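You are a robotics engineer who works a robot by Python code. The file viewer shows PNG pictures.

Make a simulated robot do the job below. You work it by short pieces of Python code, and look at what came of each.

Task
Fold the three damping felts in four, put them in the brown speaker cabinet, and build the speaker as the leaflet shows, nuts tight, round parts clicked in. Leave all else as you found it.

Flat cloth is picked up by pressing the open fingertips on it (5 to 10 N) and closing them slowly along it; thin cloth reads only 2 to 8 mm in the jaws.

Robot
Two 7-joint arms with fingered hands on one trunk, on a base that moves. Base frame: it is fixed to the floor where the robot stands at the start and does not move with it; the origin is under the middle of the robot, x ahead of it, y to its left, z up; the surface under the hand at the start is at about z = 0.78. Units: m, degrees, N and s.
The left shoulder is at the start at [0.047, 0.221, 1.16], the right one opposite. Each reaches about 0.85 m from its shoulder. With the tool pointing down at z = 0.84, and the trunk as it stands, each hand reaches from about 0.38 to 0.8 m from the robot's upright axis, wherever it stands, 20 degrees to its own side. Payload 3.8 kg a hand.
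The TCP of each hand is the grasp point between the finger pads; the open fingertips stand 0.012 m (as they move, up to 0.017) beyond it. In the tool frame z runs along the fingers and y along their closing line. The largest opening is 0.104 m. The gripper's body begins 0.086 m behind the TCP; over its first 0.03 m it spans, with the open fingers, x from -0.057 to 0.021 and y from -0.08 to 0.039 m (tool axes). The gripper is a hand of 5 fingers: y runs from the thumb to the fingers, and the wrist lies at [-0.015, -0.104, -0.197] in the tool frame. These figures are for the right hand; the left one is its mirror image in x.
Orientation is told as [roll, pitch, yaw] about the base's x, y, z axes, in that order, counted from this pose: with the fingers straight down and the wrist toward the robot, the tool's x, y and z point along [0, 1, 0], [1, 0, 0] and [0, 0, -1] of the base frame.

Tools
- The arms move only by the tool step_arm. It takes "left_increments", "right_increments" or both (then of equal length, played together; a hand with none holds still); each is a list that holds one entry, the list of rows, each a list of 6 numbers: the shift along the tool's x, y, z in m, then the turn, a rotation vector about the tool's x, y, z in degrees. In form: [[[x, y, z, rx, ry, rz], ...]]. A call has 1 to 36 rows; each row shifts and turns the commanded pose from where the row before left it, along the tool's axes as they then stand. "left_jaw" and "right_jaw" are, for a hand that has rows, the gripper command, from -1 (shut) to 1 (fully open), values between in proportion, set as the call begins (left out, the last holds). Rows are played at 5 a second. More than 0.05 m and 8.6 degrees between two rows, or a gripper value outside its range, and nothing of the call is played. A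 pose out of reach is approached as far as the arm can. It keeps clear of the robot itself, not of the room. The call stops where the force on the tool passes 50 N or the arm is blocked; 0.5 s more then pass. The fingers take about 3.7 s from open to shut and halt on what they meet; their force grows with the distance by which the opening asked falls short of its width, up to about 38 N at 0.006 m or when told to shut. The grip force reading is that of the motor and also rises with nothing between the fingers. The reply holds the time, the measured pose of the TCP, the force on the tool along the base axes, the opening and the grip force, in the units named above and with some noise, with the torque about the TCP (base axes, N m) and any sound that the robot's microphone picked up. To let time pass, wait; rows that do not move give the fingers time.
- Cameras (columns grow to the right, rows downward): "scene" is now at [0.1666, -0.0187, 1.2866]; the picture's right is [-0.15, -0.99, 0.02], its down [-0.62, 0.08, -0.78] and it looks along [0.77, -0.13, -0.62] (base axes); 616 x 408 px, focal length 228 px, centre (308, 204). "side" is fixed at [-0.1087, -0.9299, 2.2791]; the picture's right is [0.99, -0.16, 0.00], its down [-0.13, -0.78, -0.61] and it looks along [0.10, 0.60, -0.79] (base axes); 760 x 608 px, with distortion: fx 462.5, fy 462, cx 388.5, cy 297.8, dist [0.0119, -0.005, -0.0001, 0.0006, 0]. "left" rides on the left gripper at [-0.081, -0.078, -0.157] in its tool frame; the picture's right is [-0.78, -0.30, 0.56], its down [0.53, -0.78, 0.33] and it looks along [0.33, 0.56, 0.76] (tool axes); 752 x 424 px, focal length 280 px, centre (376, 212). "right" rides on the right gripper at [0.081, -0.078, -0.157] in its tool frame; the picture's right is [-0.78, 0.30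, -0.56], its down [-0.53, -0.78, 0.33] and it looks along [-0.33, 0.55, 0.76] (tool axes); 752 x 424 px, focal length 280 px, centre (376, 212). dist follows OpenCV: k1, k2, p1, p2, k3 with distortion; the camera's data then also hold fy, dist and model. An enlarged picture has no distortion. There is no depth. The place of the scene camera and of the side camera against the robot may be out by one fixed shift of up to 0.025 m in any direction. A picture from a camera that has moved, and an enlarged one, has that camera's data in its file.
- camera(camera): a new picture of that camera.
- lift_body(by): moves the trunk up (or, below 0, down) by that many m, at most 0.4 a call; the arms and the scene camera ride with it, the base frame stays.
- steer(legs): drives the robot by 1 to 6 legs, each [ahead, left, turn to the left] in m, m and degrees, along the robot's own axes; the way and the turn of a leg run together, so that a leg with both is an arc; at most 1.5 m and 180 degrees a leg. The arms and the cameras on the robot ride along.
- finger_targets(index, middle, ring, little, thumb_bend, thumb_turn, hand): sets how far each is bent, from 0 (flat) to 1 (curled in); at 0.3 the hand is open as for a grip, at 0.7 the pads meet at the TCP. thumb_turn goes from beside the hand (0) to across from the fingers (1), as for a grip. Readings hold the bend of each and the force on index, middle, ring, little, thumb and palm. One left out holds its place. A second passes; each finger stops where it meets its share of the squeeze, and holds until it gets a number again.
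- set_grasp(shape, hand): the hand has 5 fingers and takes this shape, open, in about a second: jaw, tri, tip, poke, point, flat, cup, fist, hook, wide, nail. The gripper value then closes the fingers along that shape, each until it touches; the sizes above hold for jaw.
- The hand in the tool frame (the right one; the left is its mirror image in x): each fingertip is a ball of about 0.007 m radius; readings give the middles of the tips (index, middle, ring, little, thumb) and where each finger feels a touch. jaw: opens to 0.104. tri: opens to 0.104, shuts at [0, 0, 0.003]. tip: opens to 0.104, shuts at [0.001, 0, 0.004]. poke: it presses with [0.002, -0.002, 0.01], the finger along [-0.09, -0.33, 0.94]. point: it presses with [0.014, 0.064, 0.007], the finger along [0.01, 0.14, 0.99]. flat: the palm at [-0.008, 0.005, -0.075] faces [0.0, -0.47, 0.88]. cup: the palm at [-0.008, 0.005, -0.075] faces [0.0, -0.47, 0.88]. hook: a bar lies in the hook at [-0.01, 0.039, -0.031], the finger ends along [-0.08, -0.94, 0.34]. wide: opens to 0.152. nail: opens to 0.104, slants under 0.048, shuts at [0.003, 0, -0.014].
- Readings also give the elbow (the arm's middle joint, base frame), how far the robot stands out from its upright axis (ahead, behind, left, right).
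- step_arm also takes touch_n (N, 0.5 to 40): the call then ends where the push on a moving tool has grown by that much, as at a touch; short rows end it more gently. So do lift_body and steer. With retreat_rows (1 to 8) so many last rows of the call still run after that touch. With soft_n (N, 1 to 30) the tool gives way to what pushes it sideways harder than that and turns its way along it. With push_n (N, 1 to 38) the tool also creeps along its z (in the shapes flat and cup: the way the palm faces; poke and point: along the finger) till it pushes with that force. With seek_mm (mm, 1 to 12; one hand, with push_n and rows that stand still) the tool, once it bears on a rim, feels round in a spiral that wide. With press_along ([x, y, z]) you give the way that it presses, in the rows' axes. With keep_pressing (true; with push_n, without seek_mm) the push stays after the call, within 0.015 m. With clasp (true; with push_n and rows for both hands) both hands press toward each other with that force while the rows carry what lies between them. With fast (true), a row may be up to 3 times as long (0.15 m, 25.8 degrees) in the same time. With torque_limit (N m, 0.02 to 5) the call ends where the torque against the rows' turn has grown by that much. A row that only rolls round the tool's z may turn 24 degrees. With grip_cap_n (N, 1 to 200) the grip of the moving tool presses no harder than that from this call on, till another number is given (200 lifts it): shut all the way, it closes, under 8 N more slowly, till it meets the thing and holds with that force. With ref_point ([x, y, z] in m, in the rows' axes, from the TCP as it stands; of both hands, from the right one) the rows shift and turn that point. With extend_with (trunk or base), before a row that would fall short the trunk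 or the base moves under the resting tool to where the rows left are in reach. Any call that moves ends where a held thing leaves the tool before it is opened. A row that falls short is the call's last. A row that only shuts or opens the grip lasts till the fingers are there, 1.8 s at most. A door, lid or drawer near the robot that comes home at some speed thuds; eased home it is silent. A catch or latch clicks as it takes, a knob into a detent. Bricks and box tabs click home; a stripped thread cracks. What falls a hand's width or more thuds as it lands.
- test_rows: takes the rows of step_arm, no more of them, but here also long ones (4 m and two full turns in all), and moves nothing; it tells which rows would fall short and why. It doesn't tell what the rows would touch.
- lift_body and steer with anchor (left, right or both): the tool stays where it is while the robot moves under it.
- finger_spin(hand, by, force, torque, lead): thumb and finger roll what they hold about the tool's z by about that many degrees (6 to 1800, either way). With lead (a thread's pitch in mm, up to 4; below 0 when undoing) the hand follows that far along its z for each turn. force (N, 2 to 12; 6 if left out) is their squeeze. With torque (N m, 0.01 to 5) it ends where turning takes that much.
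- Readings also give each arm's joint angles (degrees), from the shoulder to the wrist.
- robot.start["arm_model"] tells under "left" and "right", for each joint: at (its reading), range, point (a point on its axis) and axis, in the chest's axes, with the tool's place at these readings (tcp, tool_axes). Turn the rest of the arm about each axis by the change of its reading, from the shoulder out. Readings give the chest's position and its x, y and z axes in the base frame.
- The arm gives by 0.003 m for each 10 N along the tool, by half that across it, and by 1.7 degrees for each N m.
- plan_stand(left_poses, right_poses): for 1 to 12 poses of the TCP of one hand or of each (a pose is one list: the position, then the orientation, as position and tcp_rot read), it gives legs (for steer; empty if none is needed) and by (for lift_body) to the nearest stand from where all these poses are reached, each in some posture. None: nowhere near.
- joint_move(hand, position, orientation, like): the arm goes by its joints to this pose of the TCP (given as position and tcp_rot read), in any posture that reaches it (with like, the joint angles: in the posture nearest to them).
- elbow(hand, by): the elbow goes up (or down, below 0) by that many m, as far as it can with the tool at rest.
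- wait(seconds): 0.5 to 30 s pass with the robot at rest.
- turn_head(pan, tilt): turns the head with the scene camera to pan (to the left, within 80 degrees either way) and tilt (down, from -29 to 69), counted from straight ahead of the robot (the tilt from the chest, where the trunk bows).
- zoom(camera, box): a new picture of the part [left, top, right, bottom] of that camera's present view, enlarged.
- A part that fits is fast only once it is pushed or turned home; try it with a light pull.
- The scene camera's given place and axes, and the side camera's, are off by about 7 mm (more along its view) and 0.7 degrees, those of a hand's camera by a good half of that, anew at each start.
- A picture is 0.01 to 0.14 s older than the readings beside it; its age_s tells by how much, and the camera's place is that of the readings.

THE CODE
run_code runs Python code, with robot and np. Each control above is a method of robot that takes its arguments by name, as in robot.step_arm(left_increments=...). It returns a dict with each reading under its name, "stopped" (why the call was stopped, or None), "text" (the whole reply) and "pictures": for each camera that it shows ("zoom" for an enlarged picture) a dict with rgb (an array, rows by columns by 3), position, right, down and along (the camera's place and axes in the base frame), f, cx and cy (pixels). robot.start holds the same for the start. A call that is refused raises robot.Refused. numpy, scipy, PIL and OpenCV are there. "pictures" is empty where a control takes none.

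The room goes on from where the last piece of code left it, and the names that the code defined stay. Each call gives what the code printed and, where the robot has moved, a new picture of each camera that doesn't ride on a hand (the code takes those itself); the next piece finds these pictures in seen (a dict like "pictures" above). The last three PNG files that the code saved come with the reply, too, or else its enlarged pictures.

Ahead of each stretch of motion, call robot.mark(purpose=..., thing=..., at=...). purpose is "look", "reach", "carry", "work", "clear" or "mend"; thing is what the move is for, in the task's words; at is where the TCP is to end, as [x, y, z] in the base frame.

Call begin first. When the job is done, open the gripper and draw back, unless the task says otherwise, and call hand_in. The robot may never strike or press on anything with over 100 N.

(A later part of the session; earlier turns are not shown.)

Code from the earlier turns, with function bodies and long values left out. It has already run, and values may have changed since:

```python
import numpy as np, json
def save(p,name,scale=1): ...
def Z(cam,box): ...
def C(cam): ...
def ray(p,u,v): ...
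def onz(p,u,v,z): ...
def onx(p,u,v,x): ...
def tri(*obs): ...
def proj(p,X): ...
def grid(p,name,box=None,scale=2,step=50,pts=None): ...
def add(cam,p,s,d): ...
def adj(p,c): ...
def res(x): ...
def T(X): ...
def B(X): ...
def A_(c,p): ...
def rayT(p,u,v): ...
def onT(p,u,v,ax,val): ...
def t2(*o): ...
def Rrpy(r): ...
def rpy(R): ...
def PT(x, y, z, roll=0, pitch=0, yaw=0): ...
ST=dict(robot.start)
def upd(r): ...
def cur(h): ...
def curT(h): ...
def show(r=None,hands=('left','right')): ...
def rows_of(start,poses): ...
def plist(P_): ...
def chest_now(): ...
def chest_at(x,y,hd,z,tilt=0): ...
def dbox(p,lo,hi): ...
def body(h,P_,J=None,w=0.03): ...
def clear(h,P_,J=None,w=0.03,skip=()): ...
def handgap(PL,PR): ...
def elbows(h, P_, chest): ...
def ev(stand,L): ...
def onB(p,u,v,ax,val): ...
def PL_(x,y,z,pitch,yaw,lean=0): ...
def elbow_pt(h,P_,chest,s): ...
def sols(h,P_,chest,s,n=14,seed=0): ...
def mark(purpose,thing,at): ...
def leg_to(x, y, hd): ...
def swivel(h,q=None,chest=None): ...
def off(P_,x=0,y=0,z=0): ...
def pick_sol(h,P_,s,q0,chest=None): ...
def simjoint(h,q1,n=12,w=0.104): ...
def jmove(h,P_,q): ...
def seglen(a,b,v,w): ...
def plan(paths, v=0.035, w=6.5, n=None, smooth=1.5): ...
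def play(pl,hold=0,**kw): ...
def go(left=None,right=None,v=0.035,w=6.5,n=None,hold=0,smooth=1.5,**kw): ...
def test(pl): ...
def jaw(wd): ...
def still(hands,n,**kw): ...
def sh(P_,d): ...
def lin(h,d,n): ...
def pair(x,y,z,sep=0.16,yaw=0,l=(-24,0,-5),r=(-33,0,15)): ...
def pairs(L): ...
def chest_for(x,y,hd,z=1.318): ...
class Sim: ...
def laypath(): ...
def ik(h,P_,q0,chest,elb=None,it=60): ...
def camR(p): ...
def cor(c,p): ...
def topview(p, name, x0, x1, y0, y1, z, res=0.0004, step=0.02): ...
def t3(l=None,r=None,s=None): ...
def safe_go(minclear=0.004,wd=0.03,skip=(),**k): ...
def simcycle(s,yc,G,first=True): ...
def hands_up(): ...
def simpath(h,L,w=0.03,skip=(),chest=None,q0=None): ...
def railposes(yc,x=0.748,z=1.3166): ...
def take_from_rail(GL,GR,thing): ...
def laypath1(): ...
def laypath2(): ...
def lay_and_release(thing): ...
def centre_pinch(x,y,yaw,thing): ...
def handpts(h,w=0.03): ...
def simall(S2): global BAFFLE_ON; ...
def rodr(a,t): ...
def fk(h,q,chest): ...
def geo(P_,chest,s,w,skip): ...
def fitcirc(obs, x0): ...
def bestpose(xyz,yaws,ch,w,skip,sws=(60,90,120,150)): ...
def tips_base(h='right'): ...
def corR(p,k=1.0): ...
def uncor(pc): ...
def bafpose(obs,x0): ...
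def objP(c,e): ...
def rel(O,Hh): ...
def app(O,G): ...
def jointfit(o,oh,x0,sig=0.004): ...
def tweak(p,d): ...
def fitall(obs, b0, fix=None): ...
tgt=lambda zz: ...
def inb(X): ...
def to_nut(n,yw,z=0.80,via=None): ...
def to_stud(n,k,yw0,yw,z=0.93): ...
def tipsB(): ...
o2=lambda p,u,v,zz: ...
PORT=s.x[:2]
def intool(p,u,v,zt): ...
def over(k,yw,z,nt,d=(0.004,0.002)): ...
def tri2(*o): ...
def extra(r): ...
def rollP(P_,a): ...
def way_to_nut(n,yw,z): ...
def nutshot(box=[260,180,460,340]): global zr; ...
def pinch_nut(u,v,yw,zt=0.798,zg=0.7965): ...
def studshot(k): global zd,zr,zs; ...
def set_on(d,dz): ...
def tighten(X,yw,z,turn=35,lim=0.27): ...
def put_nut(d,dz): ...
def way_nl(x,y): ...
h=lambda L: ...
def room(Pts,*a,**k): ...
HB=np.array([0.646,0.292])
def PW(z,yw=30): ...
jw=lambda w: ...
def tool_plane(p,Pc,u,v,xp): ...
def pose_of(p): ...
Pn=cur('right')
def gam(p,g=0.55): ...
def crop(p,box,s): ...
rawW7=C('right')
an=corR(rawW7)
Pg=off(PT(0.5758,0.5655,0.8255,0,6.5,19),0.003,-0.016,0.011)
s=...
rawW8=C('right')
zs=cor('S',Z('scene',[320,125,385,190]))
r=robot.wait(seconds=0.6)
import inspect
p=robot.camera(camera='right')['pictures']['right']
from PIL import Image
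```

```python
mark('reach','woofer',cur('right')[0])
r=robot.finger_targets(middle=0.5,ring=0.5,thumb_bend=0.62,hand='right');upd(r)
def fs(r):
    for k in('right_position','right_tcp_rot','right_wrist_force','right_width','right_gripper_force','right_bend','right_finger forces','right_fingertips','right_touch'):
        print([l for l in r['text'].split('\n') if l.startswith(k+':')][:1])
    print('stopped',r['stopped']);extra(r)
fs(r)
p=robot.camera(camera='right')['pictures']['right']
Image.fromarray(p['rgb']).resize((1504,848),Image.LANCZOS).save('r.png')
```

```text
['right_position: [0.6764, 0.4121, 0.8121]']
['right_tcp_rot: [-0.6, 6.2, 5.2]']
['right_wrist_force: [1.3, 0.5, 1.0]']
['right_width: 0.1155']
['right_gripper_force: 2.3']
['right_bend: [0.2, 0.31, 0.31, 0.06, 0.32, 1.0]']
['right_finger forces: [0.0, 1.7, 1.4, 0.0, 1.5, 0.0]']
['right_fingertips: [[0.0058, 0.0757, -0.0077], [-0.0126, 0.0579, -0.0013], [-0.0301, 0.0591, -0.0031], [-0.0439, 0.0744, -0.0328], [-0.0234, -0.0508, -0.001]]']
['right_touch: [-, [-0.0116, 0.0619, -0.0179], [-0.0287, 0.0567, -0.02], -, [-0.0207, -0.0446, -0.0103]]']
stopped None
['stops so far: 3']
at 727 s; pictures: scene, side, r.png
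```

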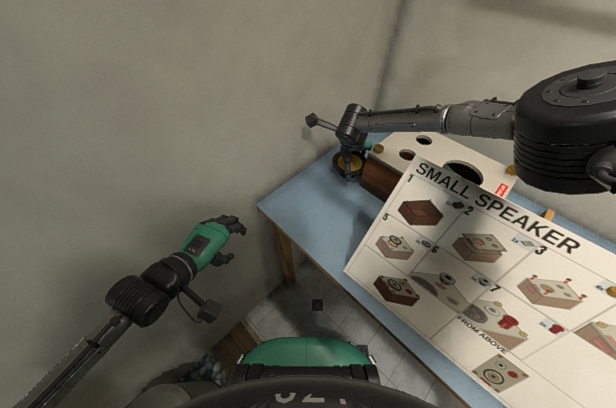

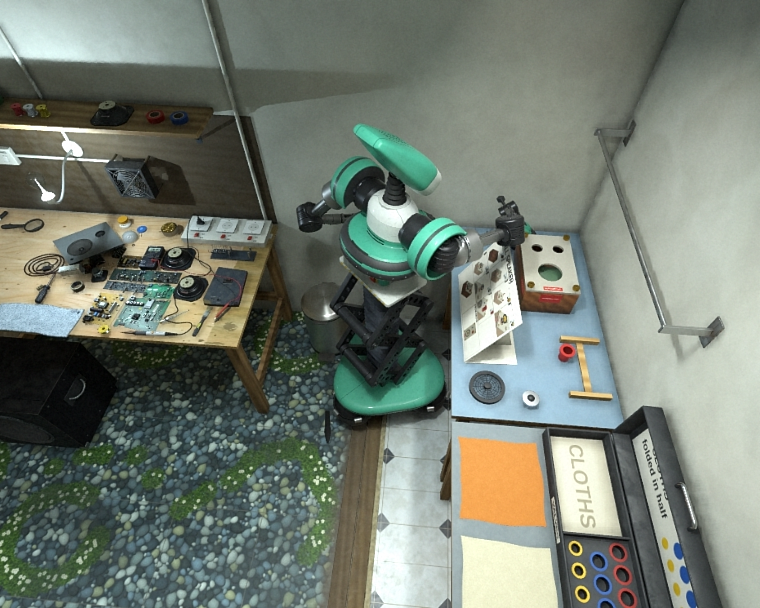

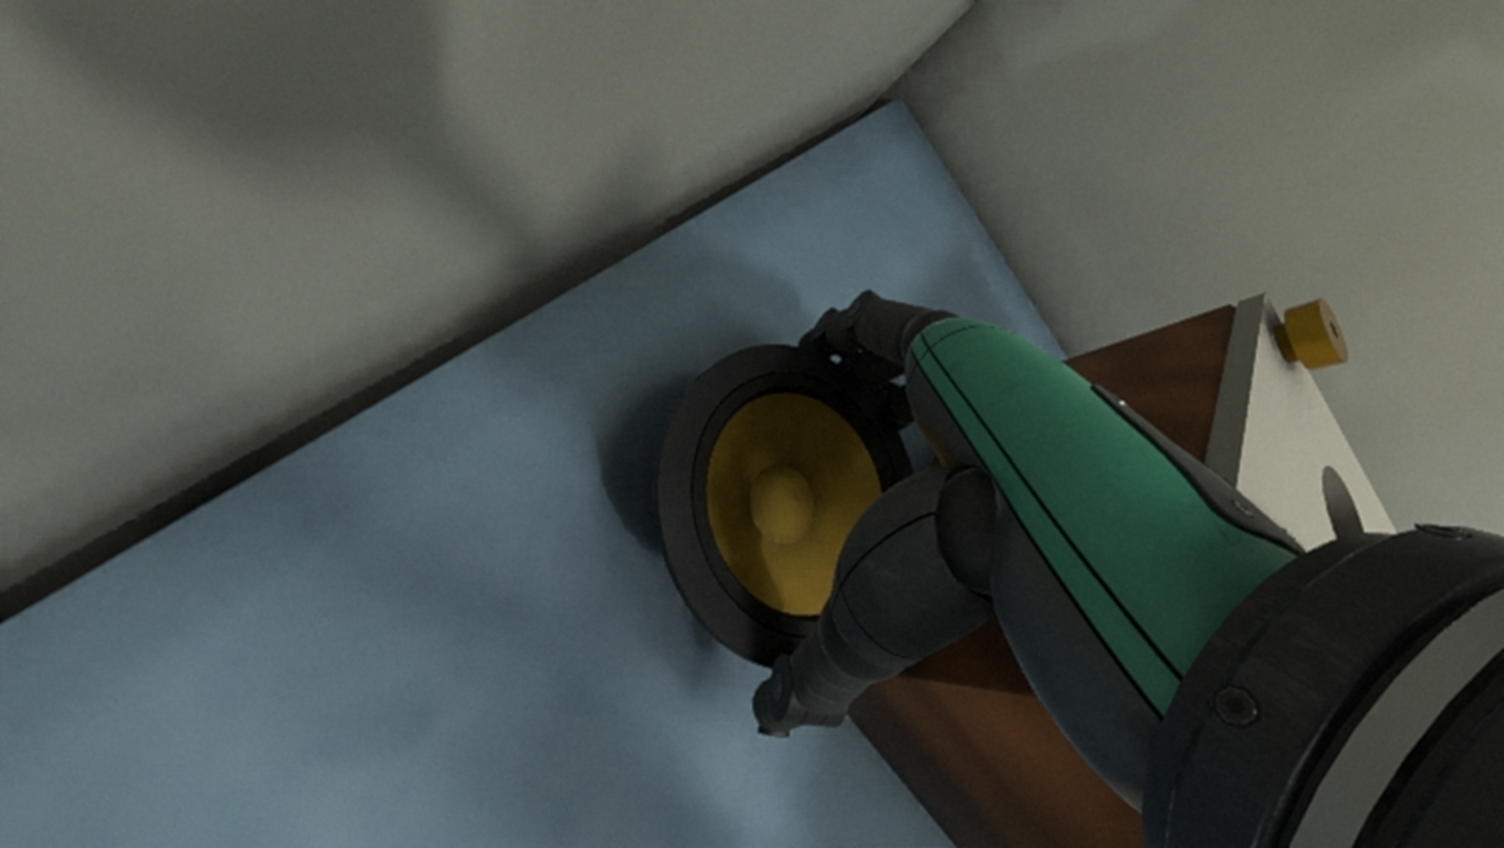

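```python
r=robot.finger_targets(index=0.5,thumb_bend=0.8,hand='right');upd(r)
fs(r)
r=robot.wait(seconds=0.5);upd(r);fs(r)
p=robot.camera(camera='right')['pictures']['right']
Image.fromarray(p['rgb']).resize((1504,848),Image.LANCZOS).save('r.png')
```

```text
['right_position: [0.6763, 0.4123, 0.8124]']
['right_tcp_rot: [-0.6, 6.2, 5.2]']
['right_wrist_force: [1.7, 0.5, 1.0]']
['right_width: 0.1056']
['right_gripper_force: 4.1']
['right_bend: [0.32, 0.35, 0.4, 0.06, 0.35, 1.0]']
['right_finger forces: [2.6, 0.1, 2.3, 0.0, 3.2, 0.0]']
['right_fingertips: [[0.0068, 0.06, -0.0011], [-0.0118, 0.054, 0.0001], [-0.0277, 0.0473, -0.0006], [-0.0439, 0.0744, -0.0328], [-0.0258, -0.0558, -0.0023]]']
['right_touch: [[0.0085, 0.0535, -0.0214], -, [-0.0276, 0.0486, -0.0159], -, [-0.0208, -0.0487, -0.0088]]']
stopped None
['stops so far: 3']
['right_position: [0.6763, 0.4121, 0.8122]']
['right_tcp_rot: [-0.6, 6.2, 5.2]']
['right_wrist_force: [2.0, 0.1, 1.6]']
['right_width: 0.1045']
['right_gripper_force: 5.8']
['right_bend: [0.34, 0.35, 0.42, 0.06, 0.34, 1.0]']
['right_finger forces: [4.2, 0.1, 2.2, 0.0, 4.6, 0.0]']
['right_fingertips: [[0.0083, 0.0568, 0.0], [-0.0118, 0.054, 0.0001], [-0.0286, 0.0457, -0.002], [-0.0439, 0.0744, -0.0328], [-0.026, -0.0569, -0.0046]]']
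['right_touch: [[0.0087, 0.0521, -0.02], -, [-0.0272, 0.0482, -0.015], -, [-0.0206, -0.0497, -0.0093]]']
stopped None
['stops so far: 3']
at 728 s; pictures: scene, side, r.png
```

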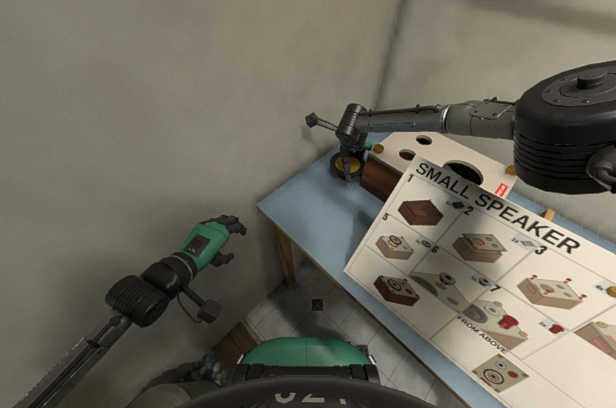

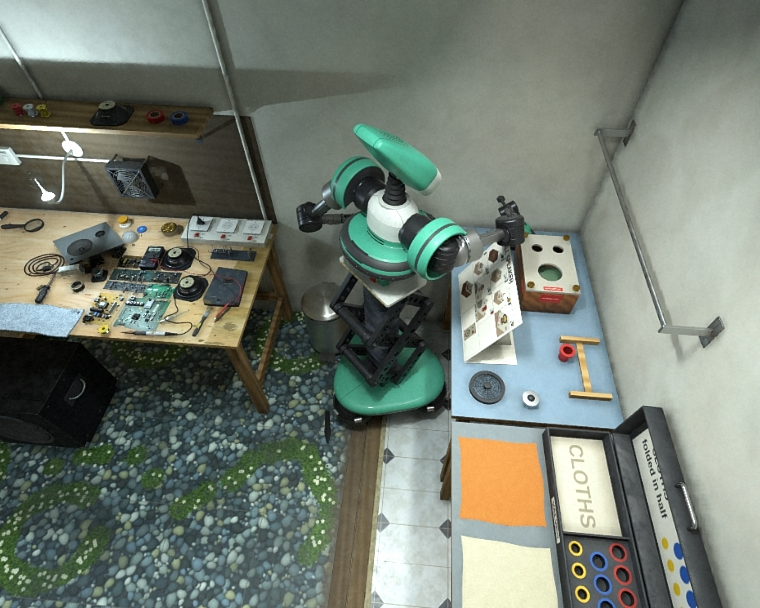

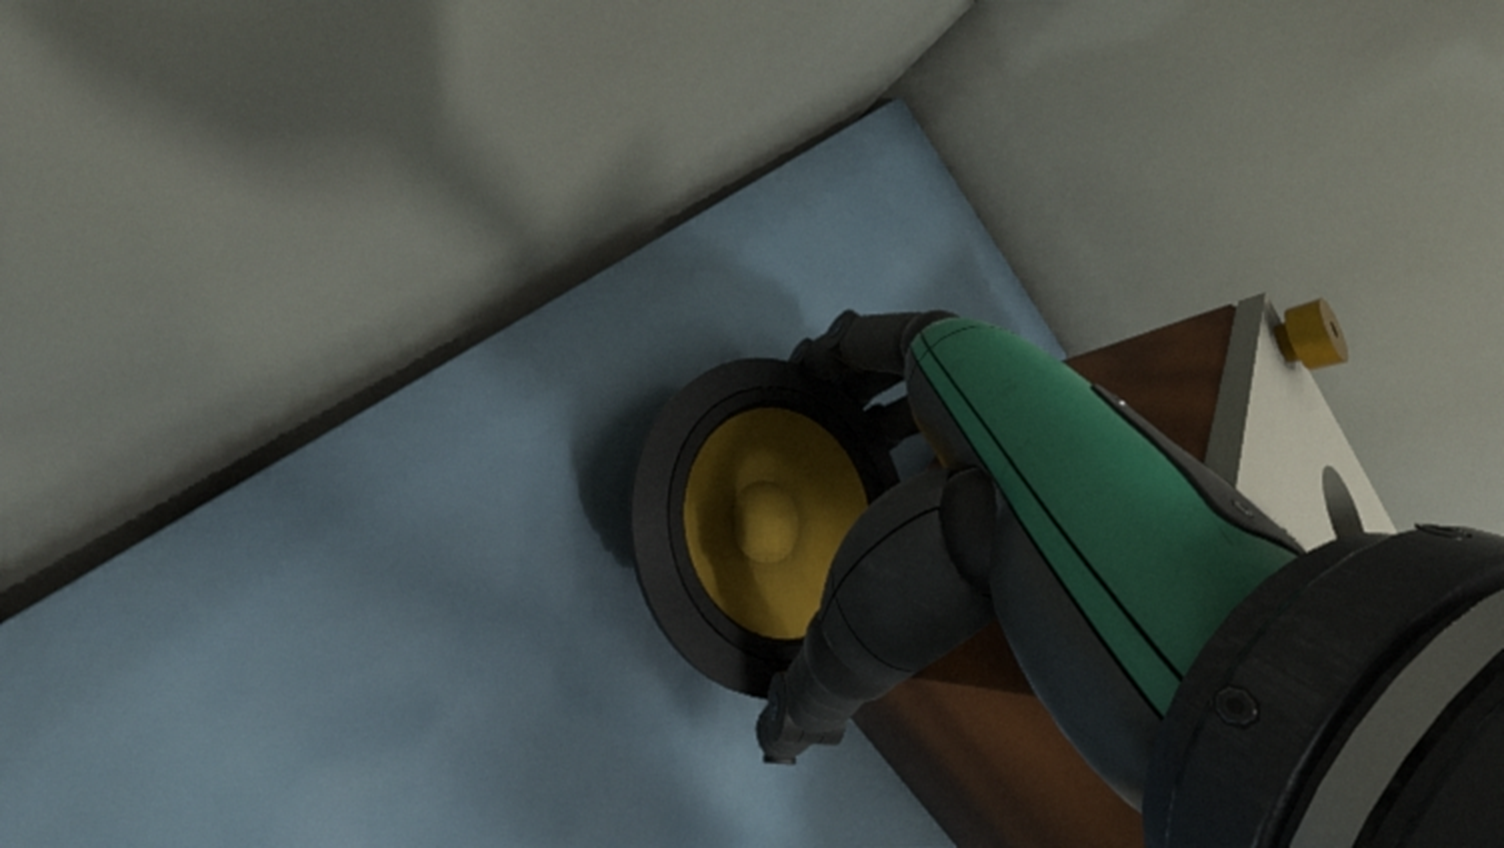

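```python
a=robot.zoom(camera='right',box=[330,290,470,400])['pictures']['zoom']
b=robot.zoom(camera='scene',box=[318,135,388,190])['pictures']['zoom']
def g(a,gm=0.55): return (255*(a['rgb']/255.)**gm).astype(np.uint8)
Image.fromarray(g(a)).save('a.png');Image.fromarray(g(b)).save('b.png')
print(a['rgb'].shape,b['rgb'].shape)
```

```text
(424, 752, 3) (408, 616, 3)
at 728 s; pictures: a.png, b.png
```

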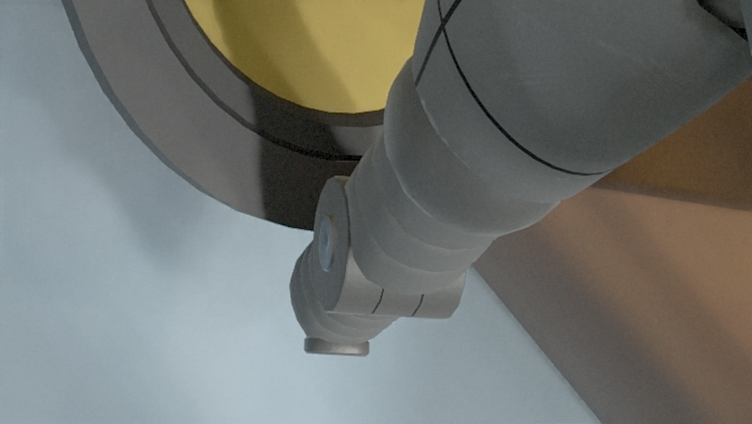

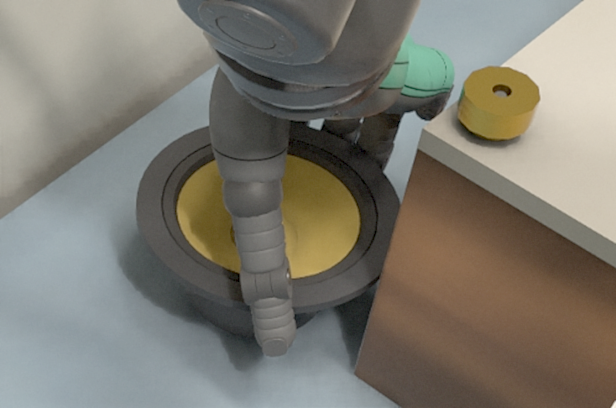

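```python
print(curT('right'))
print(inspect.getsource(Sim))
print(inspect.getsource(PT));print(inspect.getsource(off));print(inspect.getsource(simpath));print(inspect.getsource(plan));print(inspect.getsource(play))
P0=cur('right')
Pn=off(PT(0.5575,0.5618,0.809,0,2,19),0.008,-0.012,0)
s=Sim();s.go('shift',{'right':[Pn]},w=0.12)
print(HB,PORT)
```

```text
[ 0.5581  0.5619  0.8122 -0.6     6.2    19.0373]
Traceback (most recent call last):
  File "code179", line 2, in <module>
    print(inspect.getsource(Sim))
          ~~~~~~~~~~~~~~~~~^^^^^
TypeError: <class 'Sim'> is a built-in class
at 728 s; pictures: none, as the robot has not moved
```

```python
Pn=off(PT(0.5575,0.5618,0.809,0,2,19),0.008,-0.012,0)
s=Sim();s.go('shift',{'right':[Pn]},w=0.12)
print(HB,PORT)
```

```text
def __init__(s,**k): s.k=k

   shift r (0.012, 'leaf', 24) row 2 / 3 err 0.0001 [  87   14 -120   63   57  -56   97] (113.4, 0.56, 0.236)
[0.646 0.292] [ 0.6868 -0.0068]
at 728 s; pictures: none, as the robot has not moved
```

```python
mark('mend','woofer',Pn[0])
r=robot.finger_targets(index=0.24,middle=0.24,ring=0.24,thumb_bend=0.27,hand='right');upd(r);fs(r)
r=safe_go(right=[Pn],wd=0.12,n=3,grip_cap_n=30);fs(r)
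p=C('right');save(p,'r.png',2)
```

```text
['right_position: [0.676, 0.4123, 0.8128]']
['right_tcp_rot: [-0.6, 6.1, 5.2]']
['right_wrist_force: [-0.1, 0.3, 3.2]']
['right_width: 0.1125']
['right_gripper_force: 4.8']
['right_bend: [0.26, 0.26, 0.31, 0.06, 0.19, 1.0]']
['right_finger forces: [5.6, 0.1, 0.1, 0.0, 5.3, 0.0]']
['right_fingertips: [[0.006, 0.0653, 0.0], [-0.0104, 0.0663, 0.0013], [-0.0283, 0.0595, -0.002], [-0.0439, 0.0744, -0.0328], [-0.0189, -0.0604, -0.0015]]']
['right_touch: [[0.0074, 0.0528, -0.0201], -, -, -, [-0.0154, -0.0523, -0.0085]]']
stopped None
['stops so far: 3']
['right_position: [0.6638, 0.4187, 0.8094]']
['right_tcp_rot: [0.2, 2.3, 5.1]']
['right_wrist_force: [1.8, -0.5, 2.1]']
['right_width: 0.1201']
['right_gripper_force: 2.1']
['right_bend: [0.21, 0.24, 0.24, 0.06, 0.19, 1.0]']
['right_finger forces: [2.5, 0.0, 0.1, 0.1, 1.9, 0.0]']
['right_fingertips: [[0.0071, 0.0702, -0.0037], [-0.0106, 0.0689, 0.0014], [-0.0293, 0.0673, -0.003], [-0.0439, 0.0744, -0.0328], [-0.02, -0.0611, -0.0031]]']
['right_touch: [[0.0072, 0.0548, -0.0201], -, -, -, [-0.0141, -0.0501, -0.0159]]']
stopped None
["right joints allow a turn about the tool's z of: [40.0, -40.0]", 'stops so far: 3']
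at 731 s; pictures: scene, side, r.png
```

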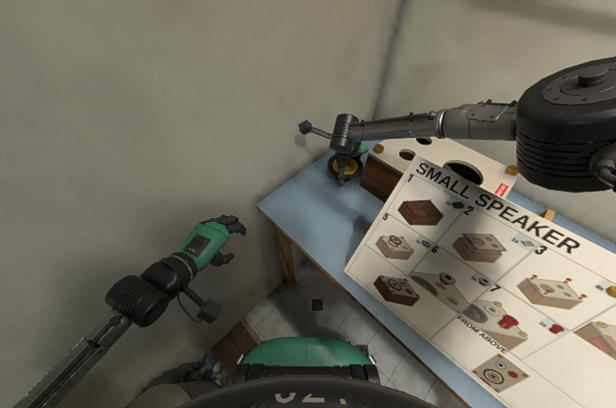

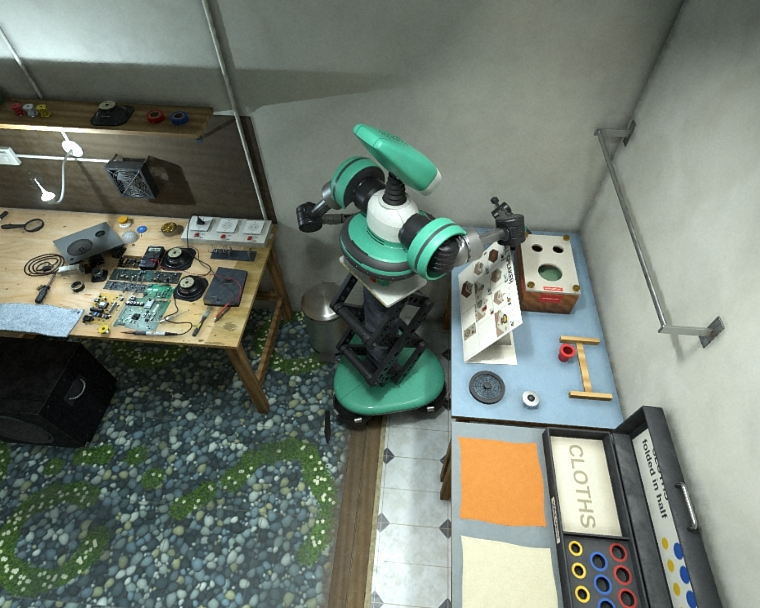

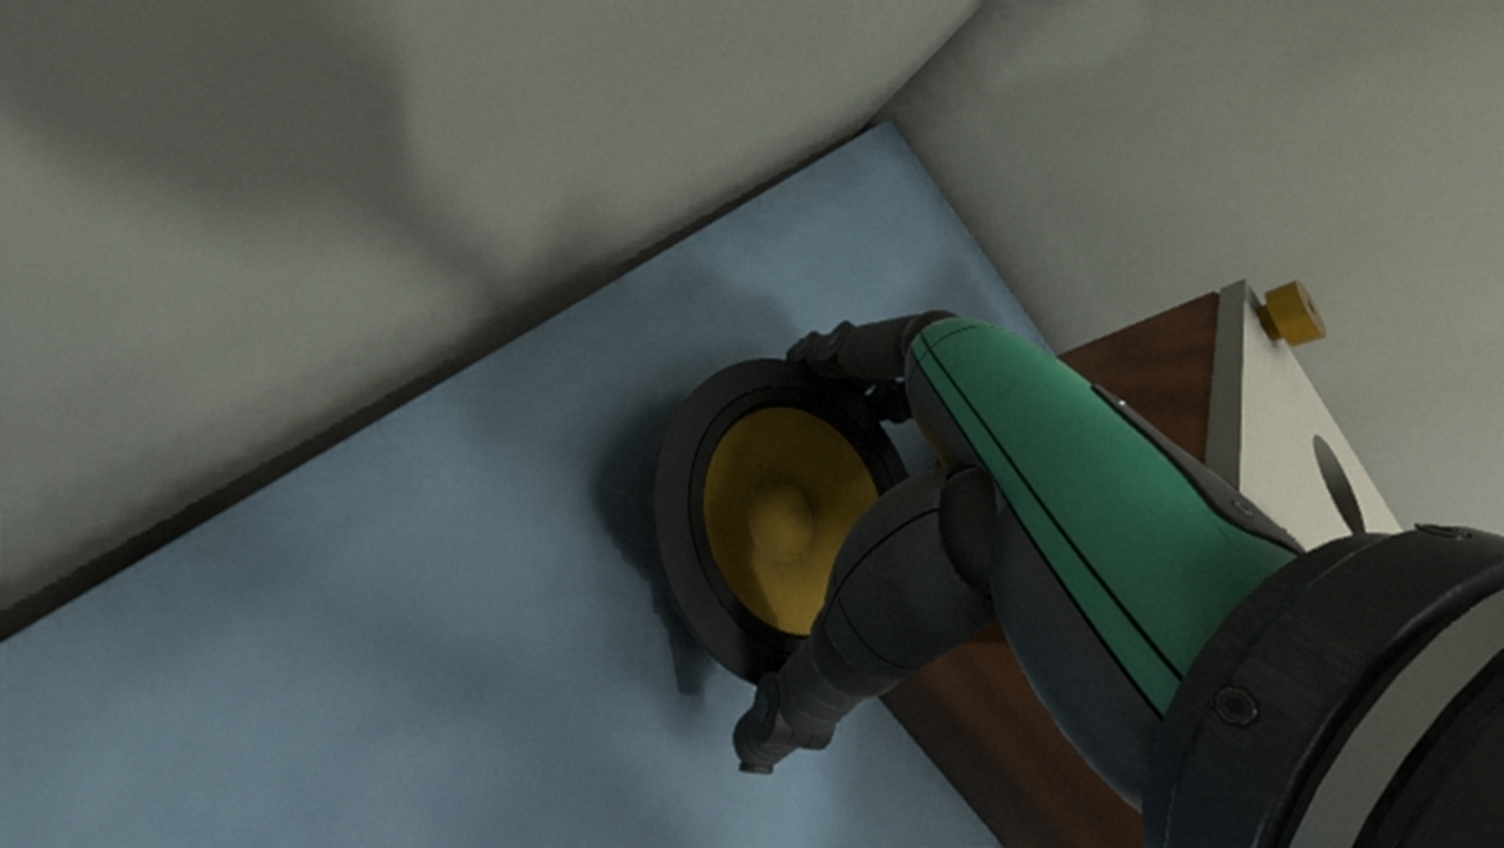

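```python
print(curT('right'),swivel('right',ST['right_joint angles'],chest_now()))
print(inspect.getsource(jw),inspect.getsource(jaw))
c=curT('right')
for pit in (2,4):
    Pn=off(PT(c[0],c[1],0.807,0,pit,19),0.0055,-0.013,0)
    with_=Sim()
    import copy
    keep=copy.deepcopy(ST)
    with_.go('shift',{'right':[Pn]},w=0.14)
    ST.clear();ST.update(keep)
print(curT('right'))
print([m for m in dir(Sim) if not m.startswith('__') or m in('__enter__','__exit__')])
```

```text
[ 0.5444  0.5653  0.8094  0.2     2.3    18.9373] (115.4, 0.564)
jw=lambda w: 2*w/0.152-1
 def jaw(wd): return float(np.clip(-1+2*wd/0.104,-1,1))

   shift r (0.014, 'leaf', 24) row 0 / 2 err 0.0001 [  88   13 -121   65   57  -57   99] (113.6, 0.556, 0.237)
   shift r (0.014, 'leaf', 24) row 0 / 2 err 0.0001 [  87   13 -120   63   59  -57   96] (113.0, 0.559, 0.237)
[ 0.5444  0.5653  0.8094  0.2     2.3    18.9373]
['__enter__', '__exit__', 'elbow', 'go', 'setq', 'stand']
at 731 s; pictures: none, as the robot has not moved
```

```python
Pn=off(PT(c[0],c[1],0.807,0,3,19),0.0055,-0.0125,0)
mark('mend','woofer',Pn[0])
r=upd(robot.set_grasp(shape='wide',hand='right'));fs(r)
r=safe_go(right=[Pn],wd=0.14,n=3,right_jaw=jw(0.141),grip_cap_n=26);fs(r)
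p=C('right');save(p,'r.png',2)
```

```text
['right_position: [0.6628, 0.4192, 0.8088]']
['right_tcp_rot: [0.2, 2.2, 5.1]']
['right_wrist_force: [0.3, 0.4, 0.3]']
['right_width: 0.1186']
['right_gripper_force: 0.0']
['right_bend: [0.19, 0.22, 0.21, 0.0, 0.02, 1.0]']
['right_finger forces: [0.1, 0.1, 0.0, 0.0, 0.0, 0.0]']
['right_fingertips: [[0.0065, 0.0724, -0.0044], [-0.011, 0.0739, -0.0024], [-0.0294, 0.0725, -0.0064], [-0.0456, 0.0763, -0.0368], [-0.0182, -0.0673, -0.0053]]']
[]
stopped None
['stops so far: 3']
['right_position: [0.6508, 0.4229, 0.8075]']
['right_tcp_rot: [0.1, 2.8, 5.1]']
['right_wrist_force: [0.1, 0.6, 0.0]']
['right_width: 0.1414']
['right_gripper_force: 0.0']
['right_bend: [0.19, 0.19, 0.17, 0.0, 0.0, 1.0]']
['right_finger forces: [0.0, 0.0, 0.0, 0.0, 0.0, 0.0]']
['right_fingertips: [[0.0061, 0.0771, -0.0085], [-0.0107, 0.0782, -0.0082], [-0.0271, 0.0785, -0.0123], [-0.0467, 0.0782, -0.0377], [-0.0004, -0.0796, -0.0093]]']
[]
stopped None
["right joints allow a turn about the tool's z of: [40.0, -40.0]", 'stops so far: 3']
at 733 s; pictures: scene, side, r.png
```

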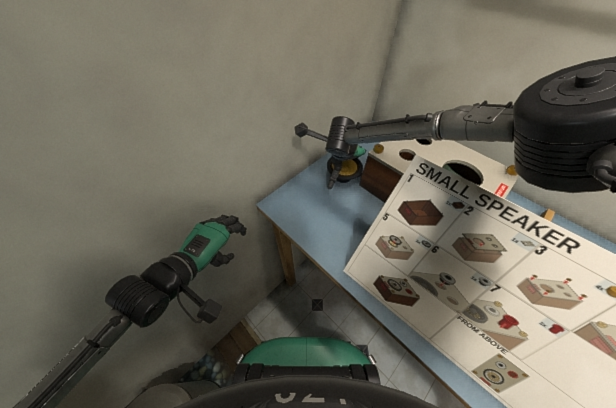

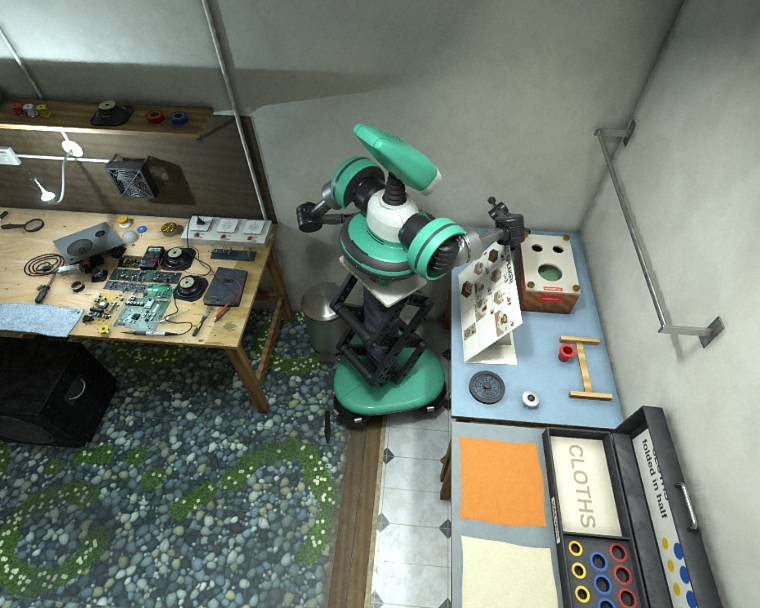

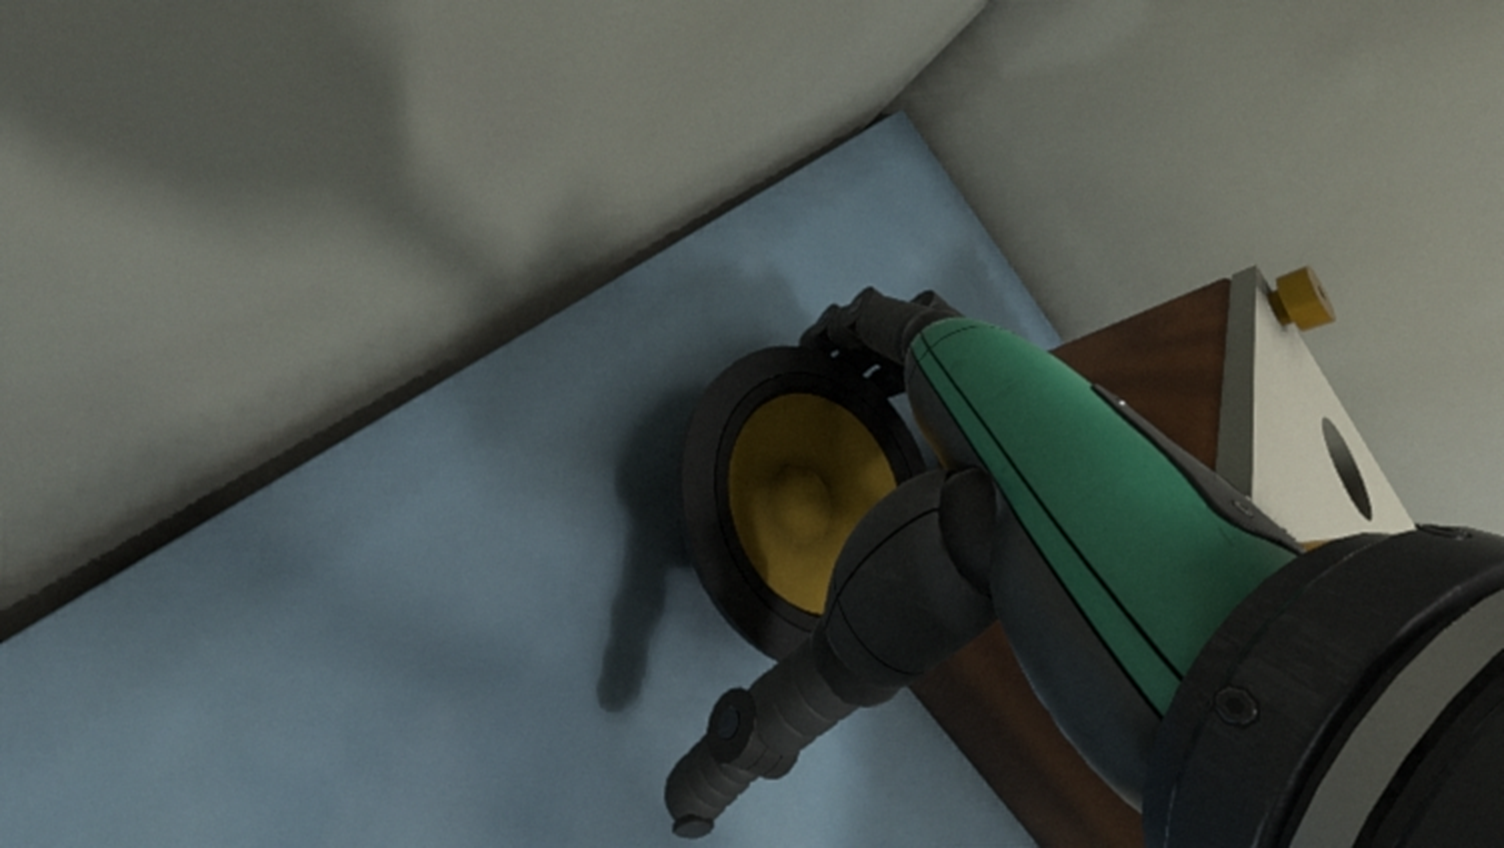

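```python
mark('reach','woofer',cur('right')[0])
r=robot.finger_targets(thumb_bend=0.75,hand='right');upd(r);fs(r)
r=robot.wait(seconds=0.6);upd(r);fs(r)
p=C('right');save(p,'r.png',2)
b=Z('scene',[312,138,382,193]);Image.fromarray(g(b)).save('b.png')
```

```text
['right_position: [0.6495, 0.4236, 0.8102]']
['right_tcp_rot: [0.1, 3.0, 5.1]']
['right_wrist_force: [-2.4, -0.6, 5.0]']
['right_width: 0.1056']
['right_gripper_force: 20.9']
['right_bend: [0.14, 0.17, 0.15, 0.03, 0.0, 1.0]']
['right_finger forces: [8.9, 5.9, 4.3, 0.0, 23.1, 0.0]']
['right_fingertips: [[0.0077, 0.0832, -0.0128], [-0.0106, 0.0818, -0.0093], [-0.0277, 0.0808, -0.0139], [-0.0449, 0.075, -0.0347], [-0.0152, -0.0333, 0.0034]]']
['right_touch: [[0.0071, 0.075, -0.023], [-0.0114, 0.0781, -0.0192], [-0.0275, 0.0755, -0.0223], -, [-0.0125, -0.0293, -0.0146]]']
stopped None
['stops so far: 3']
['right_position: [0.6496, 0.4237, 0.8105]']
['right_tcp_rot: [0.1, 3.1, 5.1]']
['right_wrist_force: [-2.7, -0.6, 5.3]']
['right_width: 0.106']
['right_gripper_force: 20.9']
['right_bend: [0.13, 0.17, 0.15, 0.03, 0.0, 1.0]']
['right_finger forces: [8.8, 6.0, 4.3, 0.0, 23.3, 0.0]']
['right_fingertips: [[0.0077, 0.0832, -0.0128], [-0.0106, 0.0818, -0.0093], [-0.0277, 0.0808, -0.0139], [-0.0449, 0.075, -0.0347], [-0.0149, -0.0352, 0.0041]]']
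['right_touch: [[0.0064, 0.0747, -0.0227], [-0.0111, 0.0786, -0.0192], [-0.0271, 0.0752, -0.0212], -, [-0.0129, -0.029, -0.0151]]']
stopped None
['stops so far: 3']
at 735 s; pictures: scene, side, r.png, b.png
```

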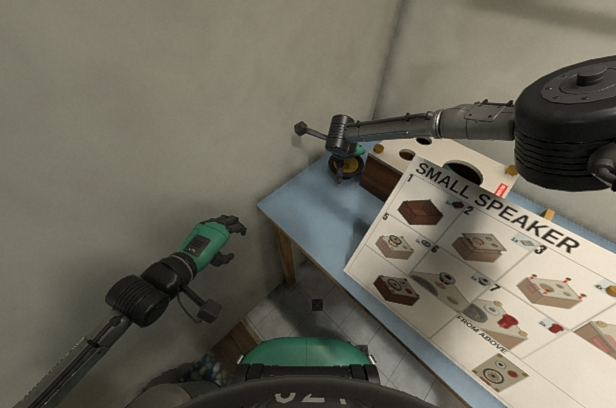

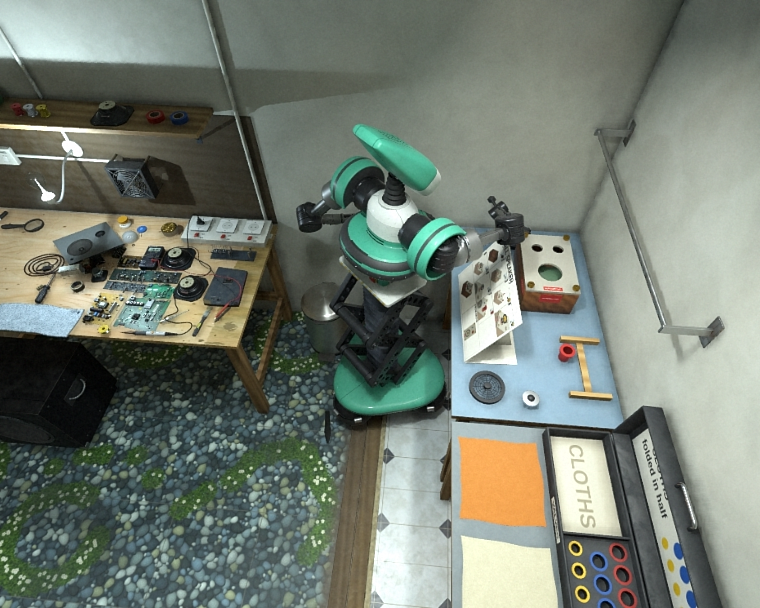

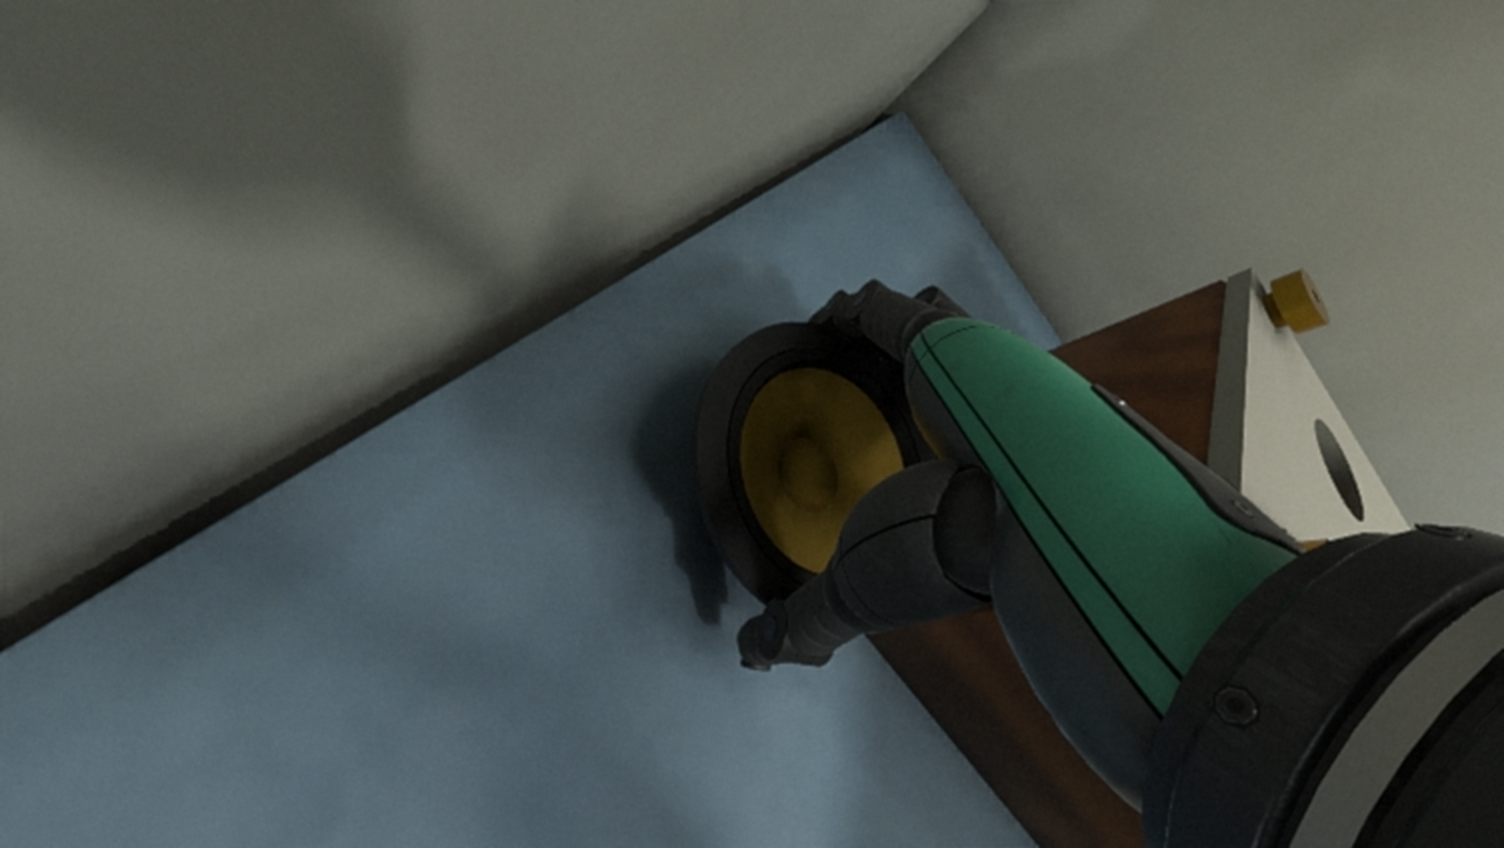

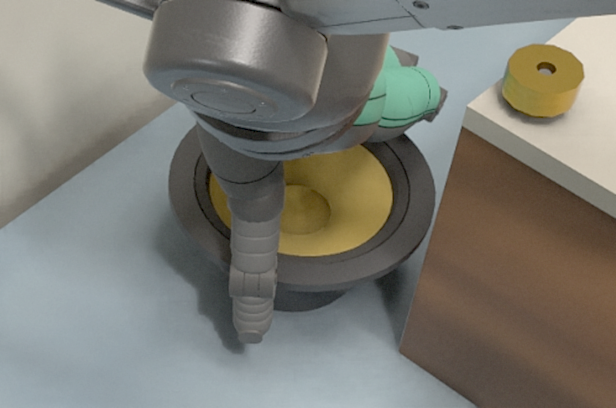

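```python
c=curT('right')
P1=sh(cur('right'),[0,0,0.02])
mark('carry','woofer',P1[0])
r=safe_go(right=[P1],wd=0.14,v=0.006,hold=3);fs(r)
print([l for l in r['text'].split('\n') if 'mean' in l])
b=Z('scene',[312,132,382,187]);Image.fromarray(g(b)).save('b.png')
p=C('right');save(p,'r.png',2)
```

```text
['right_position: [0.6515, 0.4232, 0.8274]']
['right_tcp_rot: [0.1, 3.0, 5.1]']
['right_wrist_force: [0.2, 0.2, -3.8]']
['right_width: 0.1056']
['right_gripper_force: 21.0']
['right_bend: [0.13, 0.17, 0.15, 0.03, 0.0, 1.0]']
['right_finger forces: [9.6, 6.9, 5.0, 0.0, 21.1, 0.0]']
['right_fingertips: [[0.0077, 0.0832, -0.0128], [-0.011, 0.0818, -0.0098], [-0.0277, 0.0808, -0.0139], [-0.0449, 0.075, -0.0347], [-0.0141, -0.0338, 0.0038]]']
['right_touch: [[0.0068, 0.0751, -0.0228], [-0.0116, 0.0781, -0.0187], [-0.0271, 0.0757, -0.0212], -, [-0.0116, -0.029, -0.0112]]']
stopped None
["right joints allow a turn about the tool's z of: [40.0, -40.0]", 'stops so far: 3']
['left_mean force: [-0.37, 0.4, -0.06]', 'right_mean force: [0.17, 0.27, -3.75]']
at 736 s; pictures: scene, side, b.png, r.png
```

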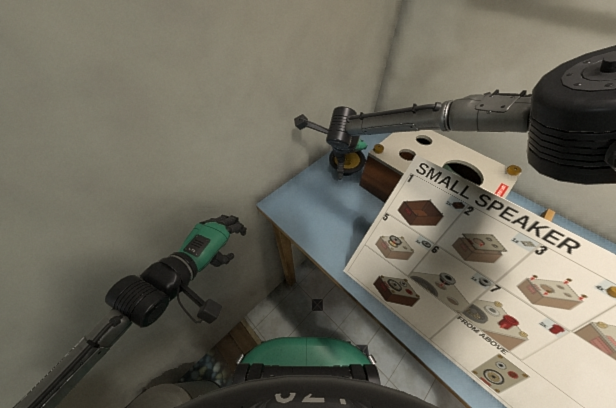

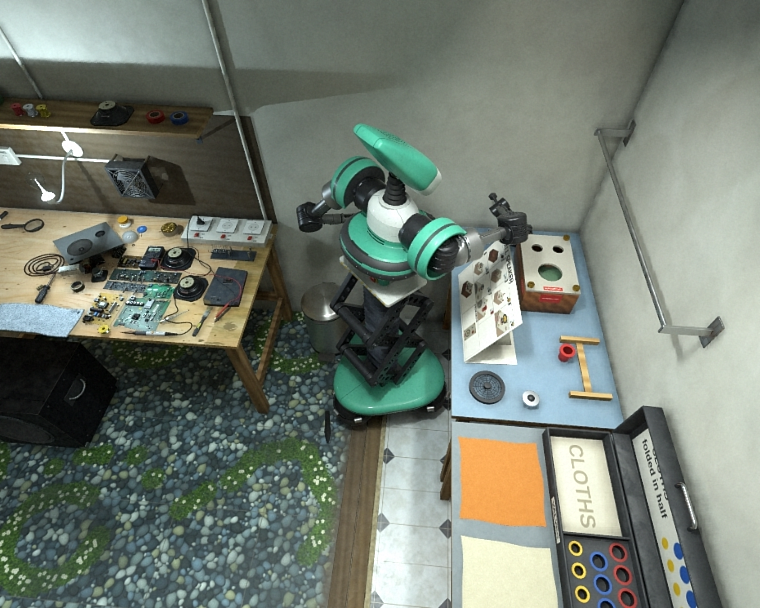

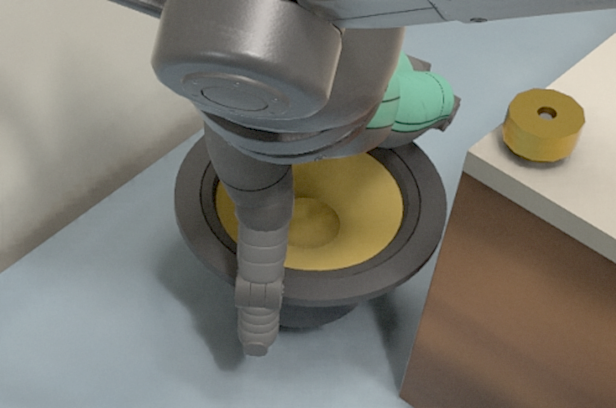

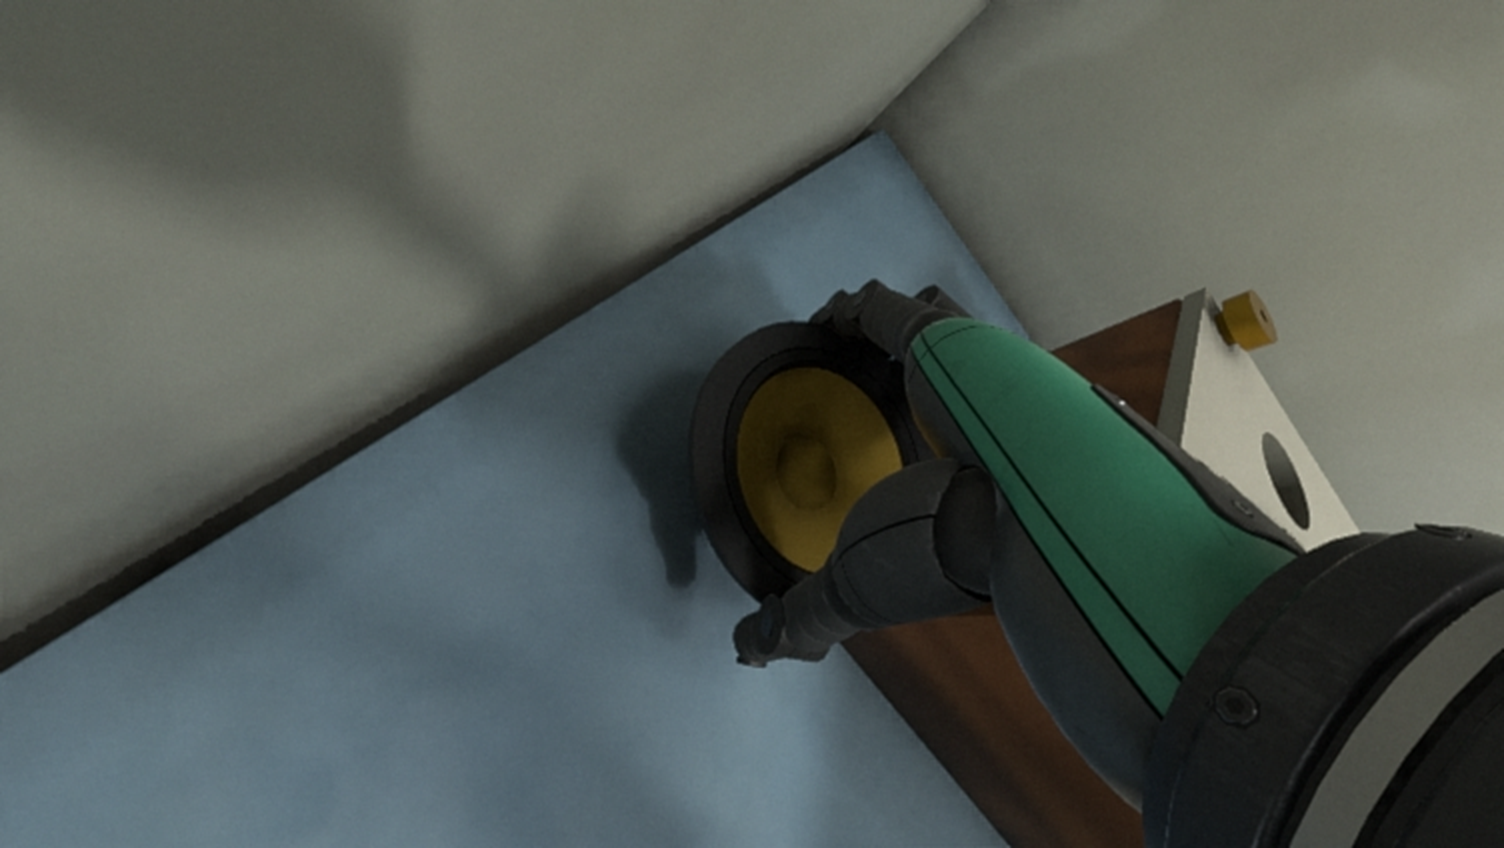

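```python
WC=np.array([-0.010,0.024,-0.018])
def PWo(x,y,z,yw,pit=3,rol=0):  # hand pose for the woofer's flange centre at x,y,z
    P=PT(x,y,z,rol,pit,yw); return off(P,*(-WC))
Pc=cur('right');wc=T(Pc[0]+Pc[1]@WC);print(wc)
for yw in (35,45,55,65):
  with Sim() as s:
    print('yaw',yw)
    s.go('carry',{'right':[PWo(wc[0],wc[1]+0.005,0.94,19),PWo(wc[0]+0.003,wc[1]+0.003,1.005,21),PWo(0.62,0.46,1.01,(19+yw)/2),PWo(*HB,1.0,yw),PWo(*HB,0.985,yw)]},w=0.14,v=0.025)
    s.go('down',{'right':[PWo(*HB,0.94,yw)]},w=0.14,v=0.01)
    s.go('press',{'right':[PT(*HB,0.93,0,0,yw)]},w=0.08,v=0.01)
```

```text
[0.5582 0.5653 0.8441]
yaw 35
   carry r (0.014, 'wallL', 19) row 3 / 21 err 0.0002 [  95   83 -100  116   59  -59   52] (94.0, 0.38, 0.232)
   down r (0.016, 'cab', 0) row 5 / 6 err 0.0002 [  91   81 -103  114   54  -53   56] (97.2, 0.389, -0.084)
   press r (0.018, 'cab', 0) row 0 / 5 err 0.0001 [  88   80 -100  110   53  -50   55] (96.8, 0.404, -0.08)
yaw 45
   carry r (0.014, 'wallL', 19) row 3 / 21 err 0.0002 [ 94  85 -99 114  66 -53  37] (93.9, 0.387, 0.232)
   down r (0.016, 'cab', 0) row 5 / 6 err 0.0002 [  90   83 -102  112   61  -47   41] (97.3, 0.396, -0.093)
   press r (0.018, 'cab', 0) row 0 / 5 err 0.0001 [  90   81 -102  108   61  -44   40] (97.4, 0.412, -0.085)
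yaw 55
   carry r (0.014, 'wallL', 19) row 3 / 21 err 0.0002 [  96   86 -101  112   75  -49   21] (94.2, 0.398, 0.231)
   down r (0.016, 'cab', 0) row 5 / 6 err 0.0002 [  92   84 -104  110   71  -43   23] (97.9, 0.407, -0.097)
   press r (0.018, 'cab', 0) row 0 / 5 err 0.0001 [  92   82 -104  105   72  -40   22] (98.1, 0.424, -0.087)
yaw 65
   carry r (0.014, 'wallL', 19) row 3 / 22 err 0.0001 [ 93  86 -98 108  85 -48   3] (94.1, 0.413, 0.232)
   down r (0.016, 'cab', 0) row 5 / 6 err 0.0002 [  89   84 -101  106   83  -41    3] (97.9, 0.421, -0.098)
   press r (0.018, 'cab', 0) row 0 / 5 err 0.0001 [  89   81 -100  102   85  -39    1] (97.9, 0.437, -0.086)
at 736 s; pictures: none, as the robot has not moved
```

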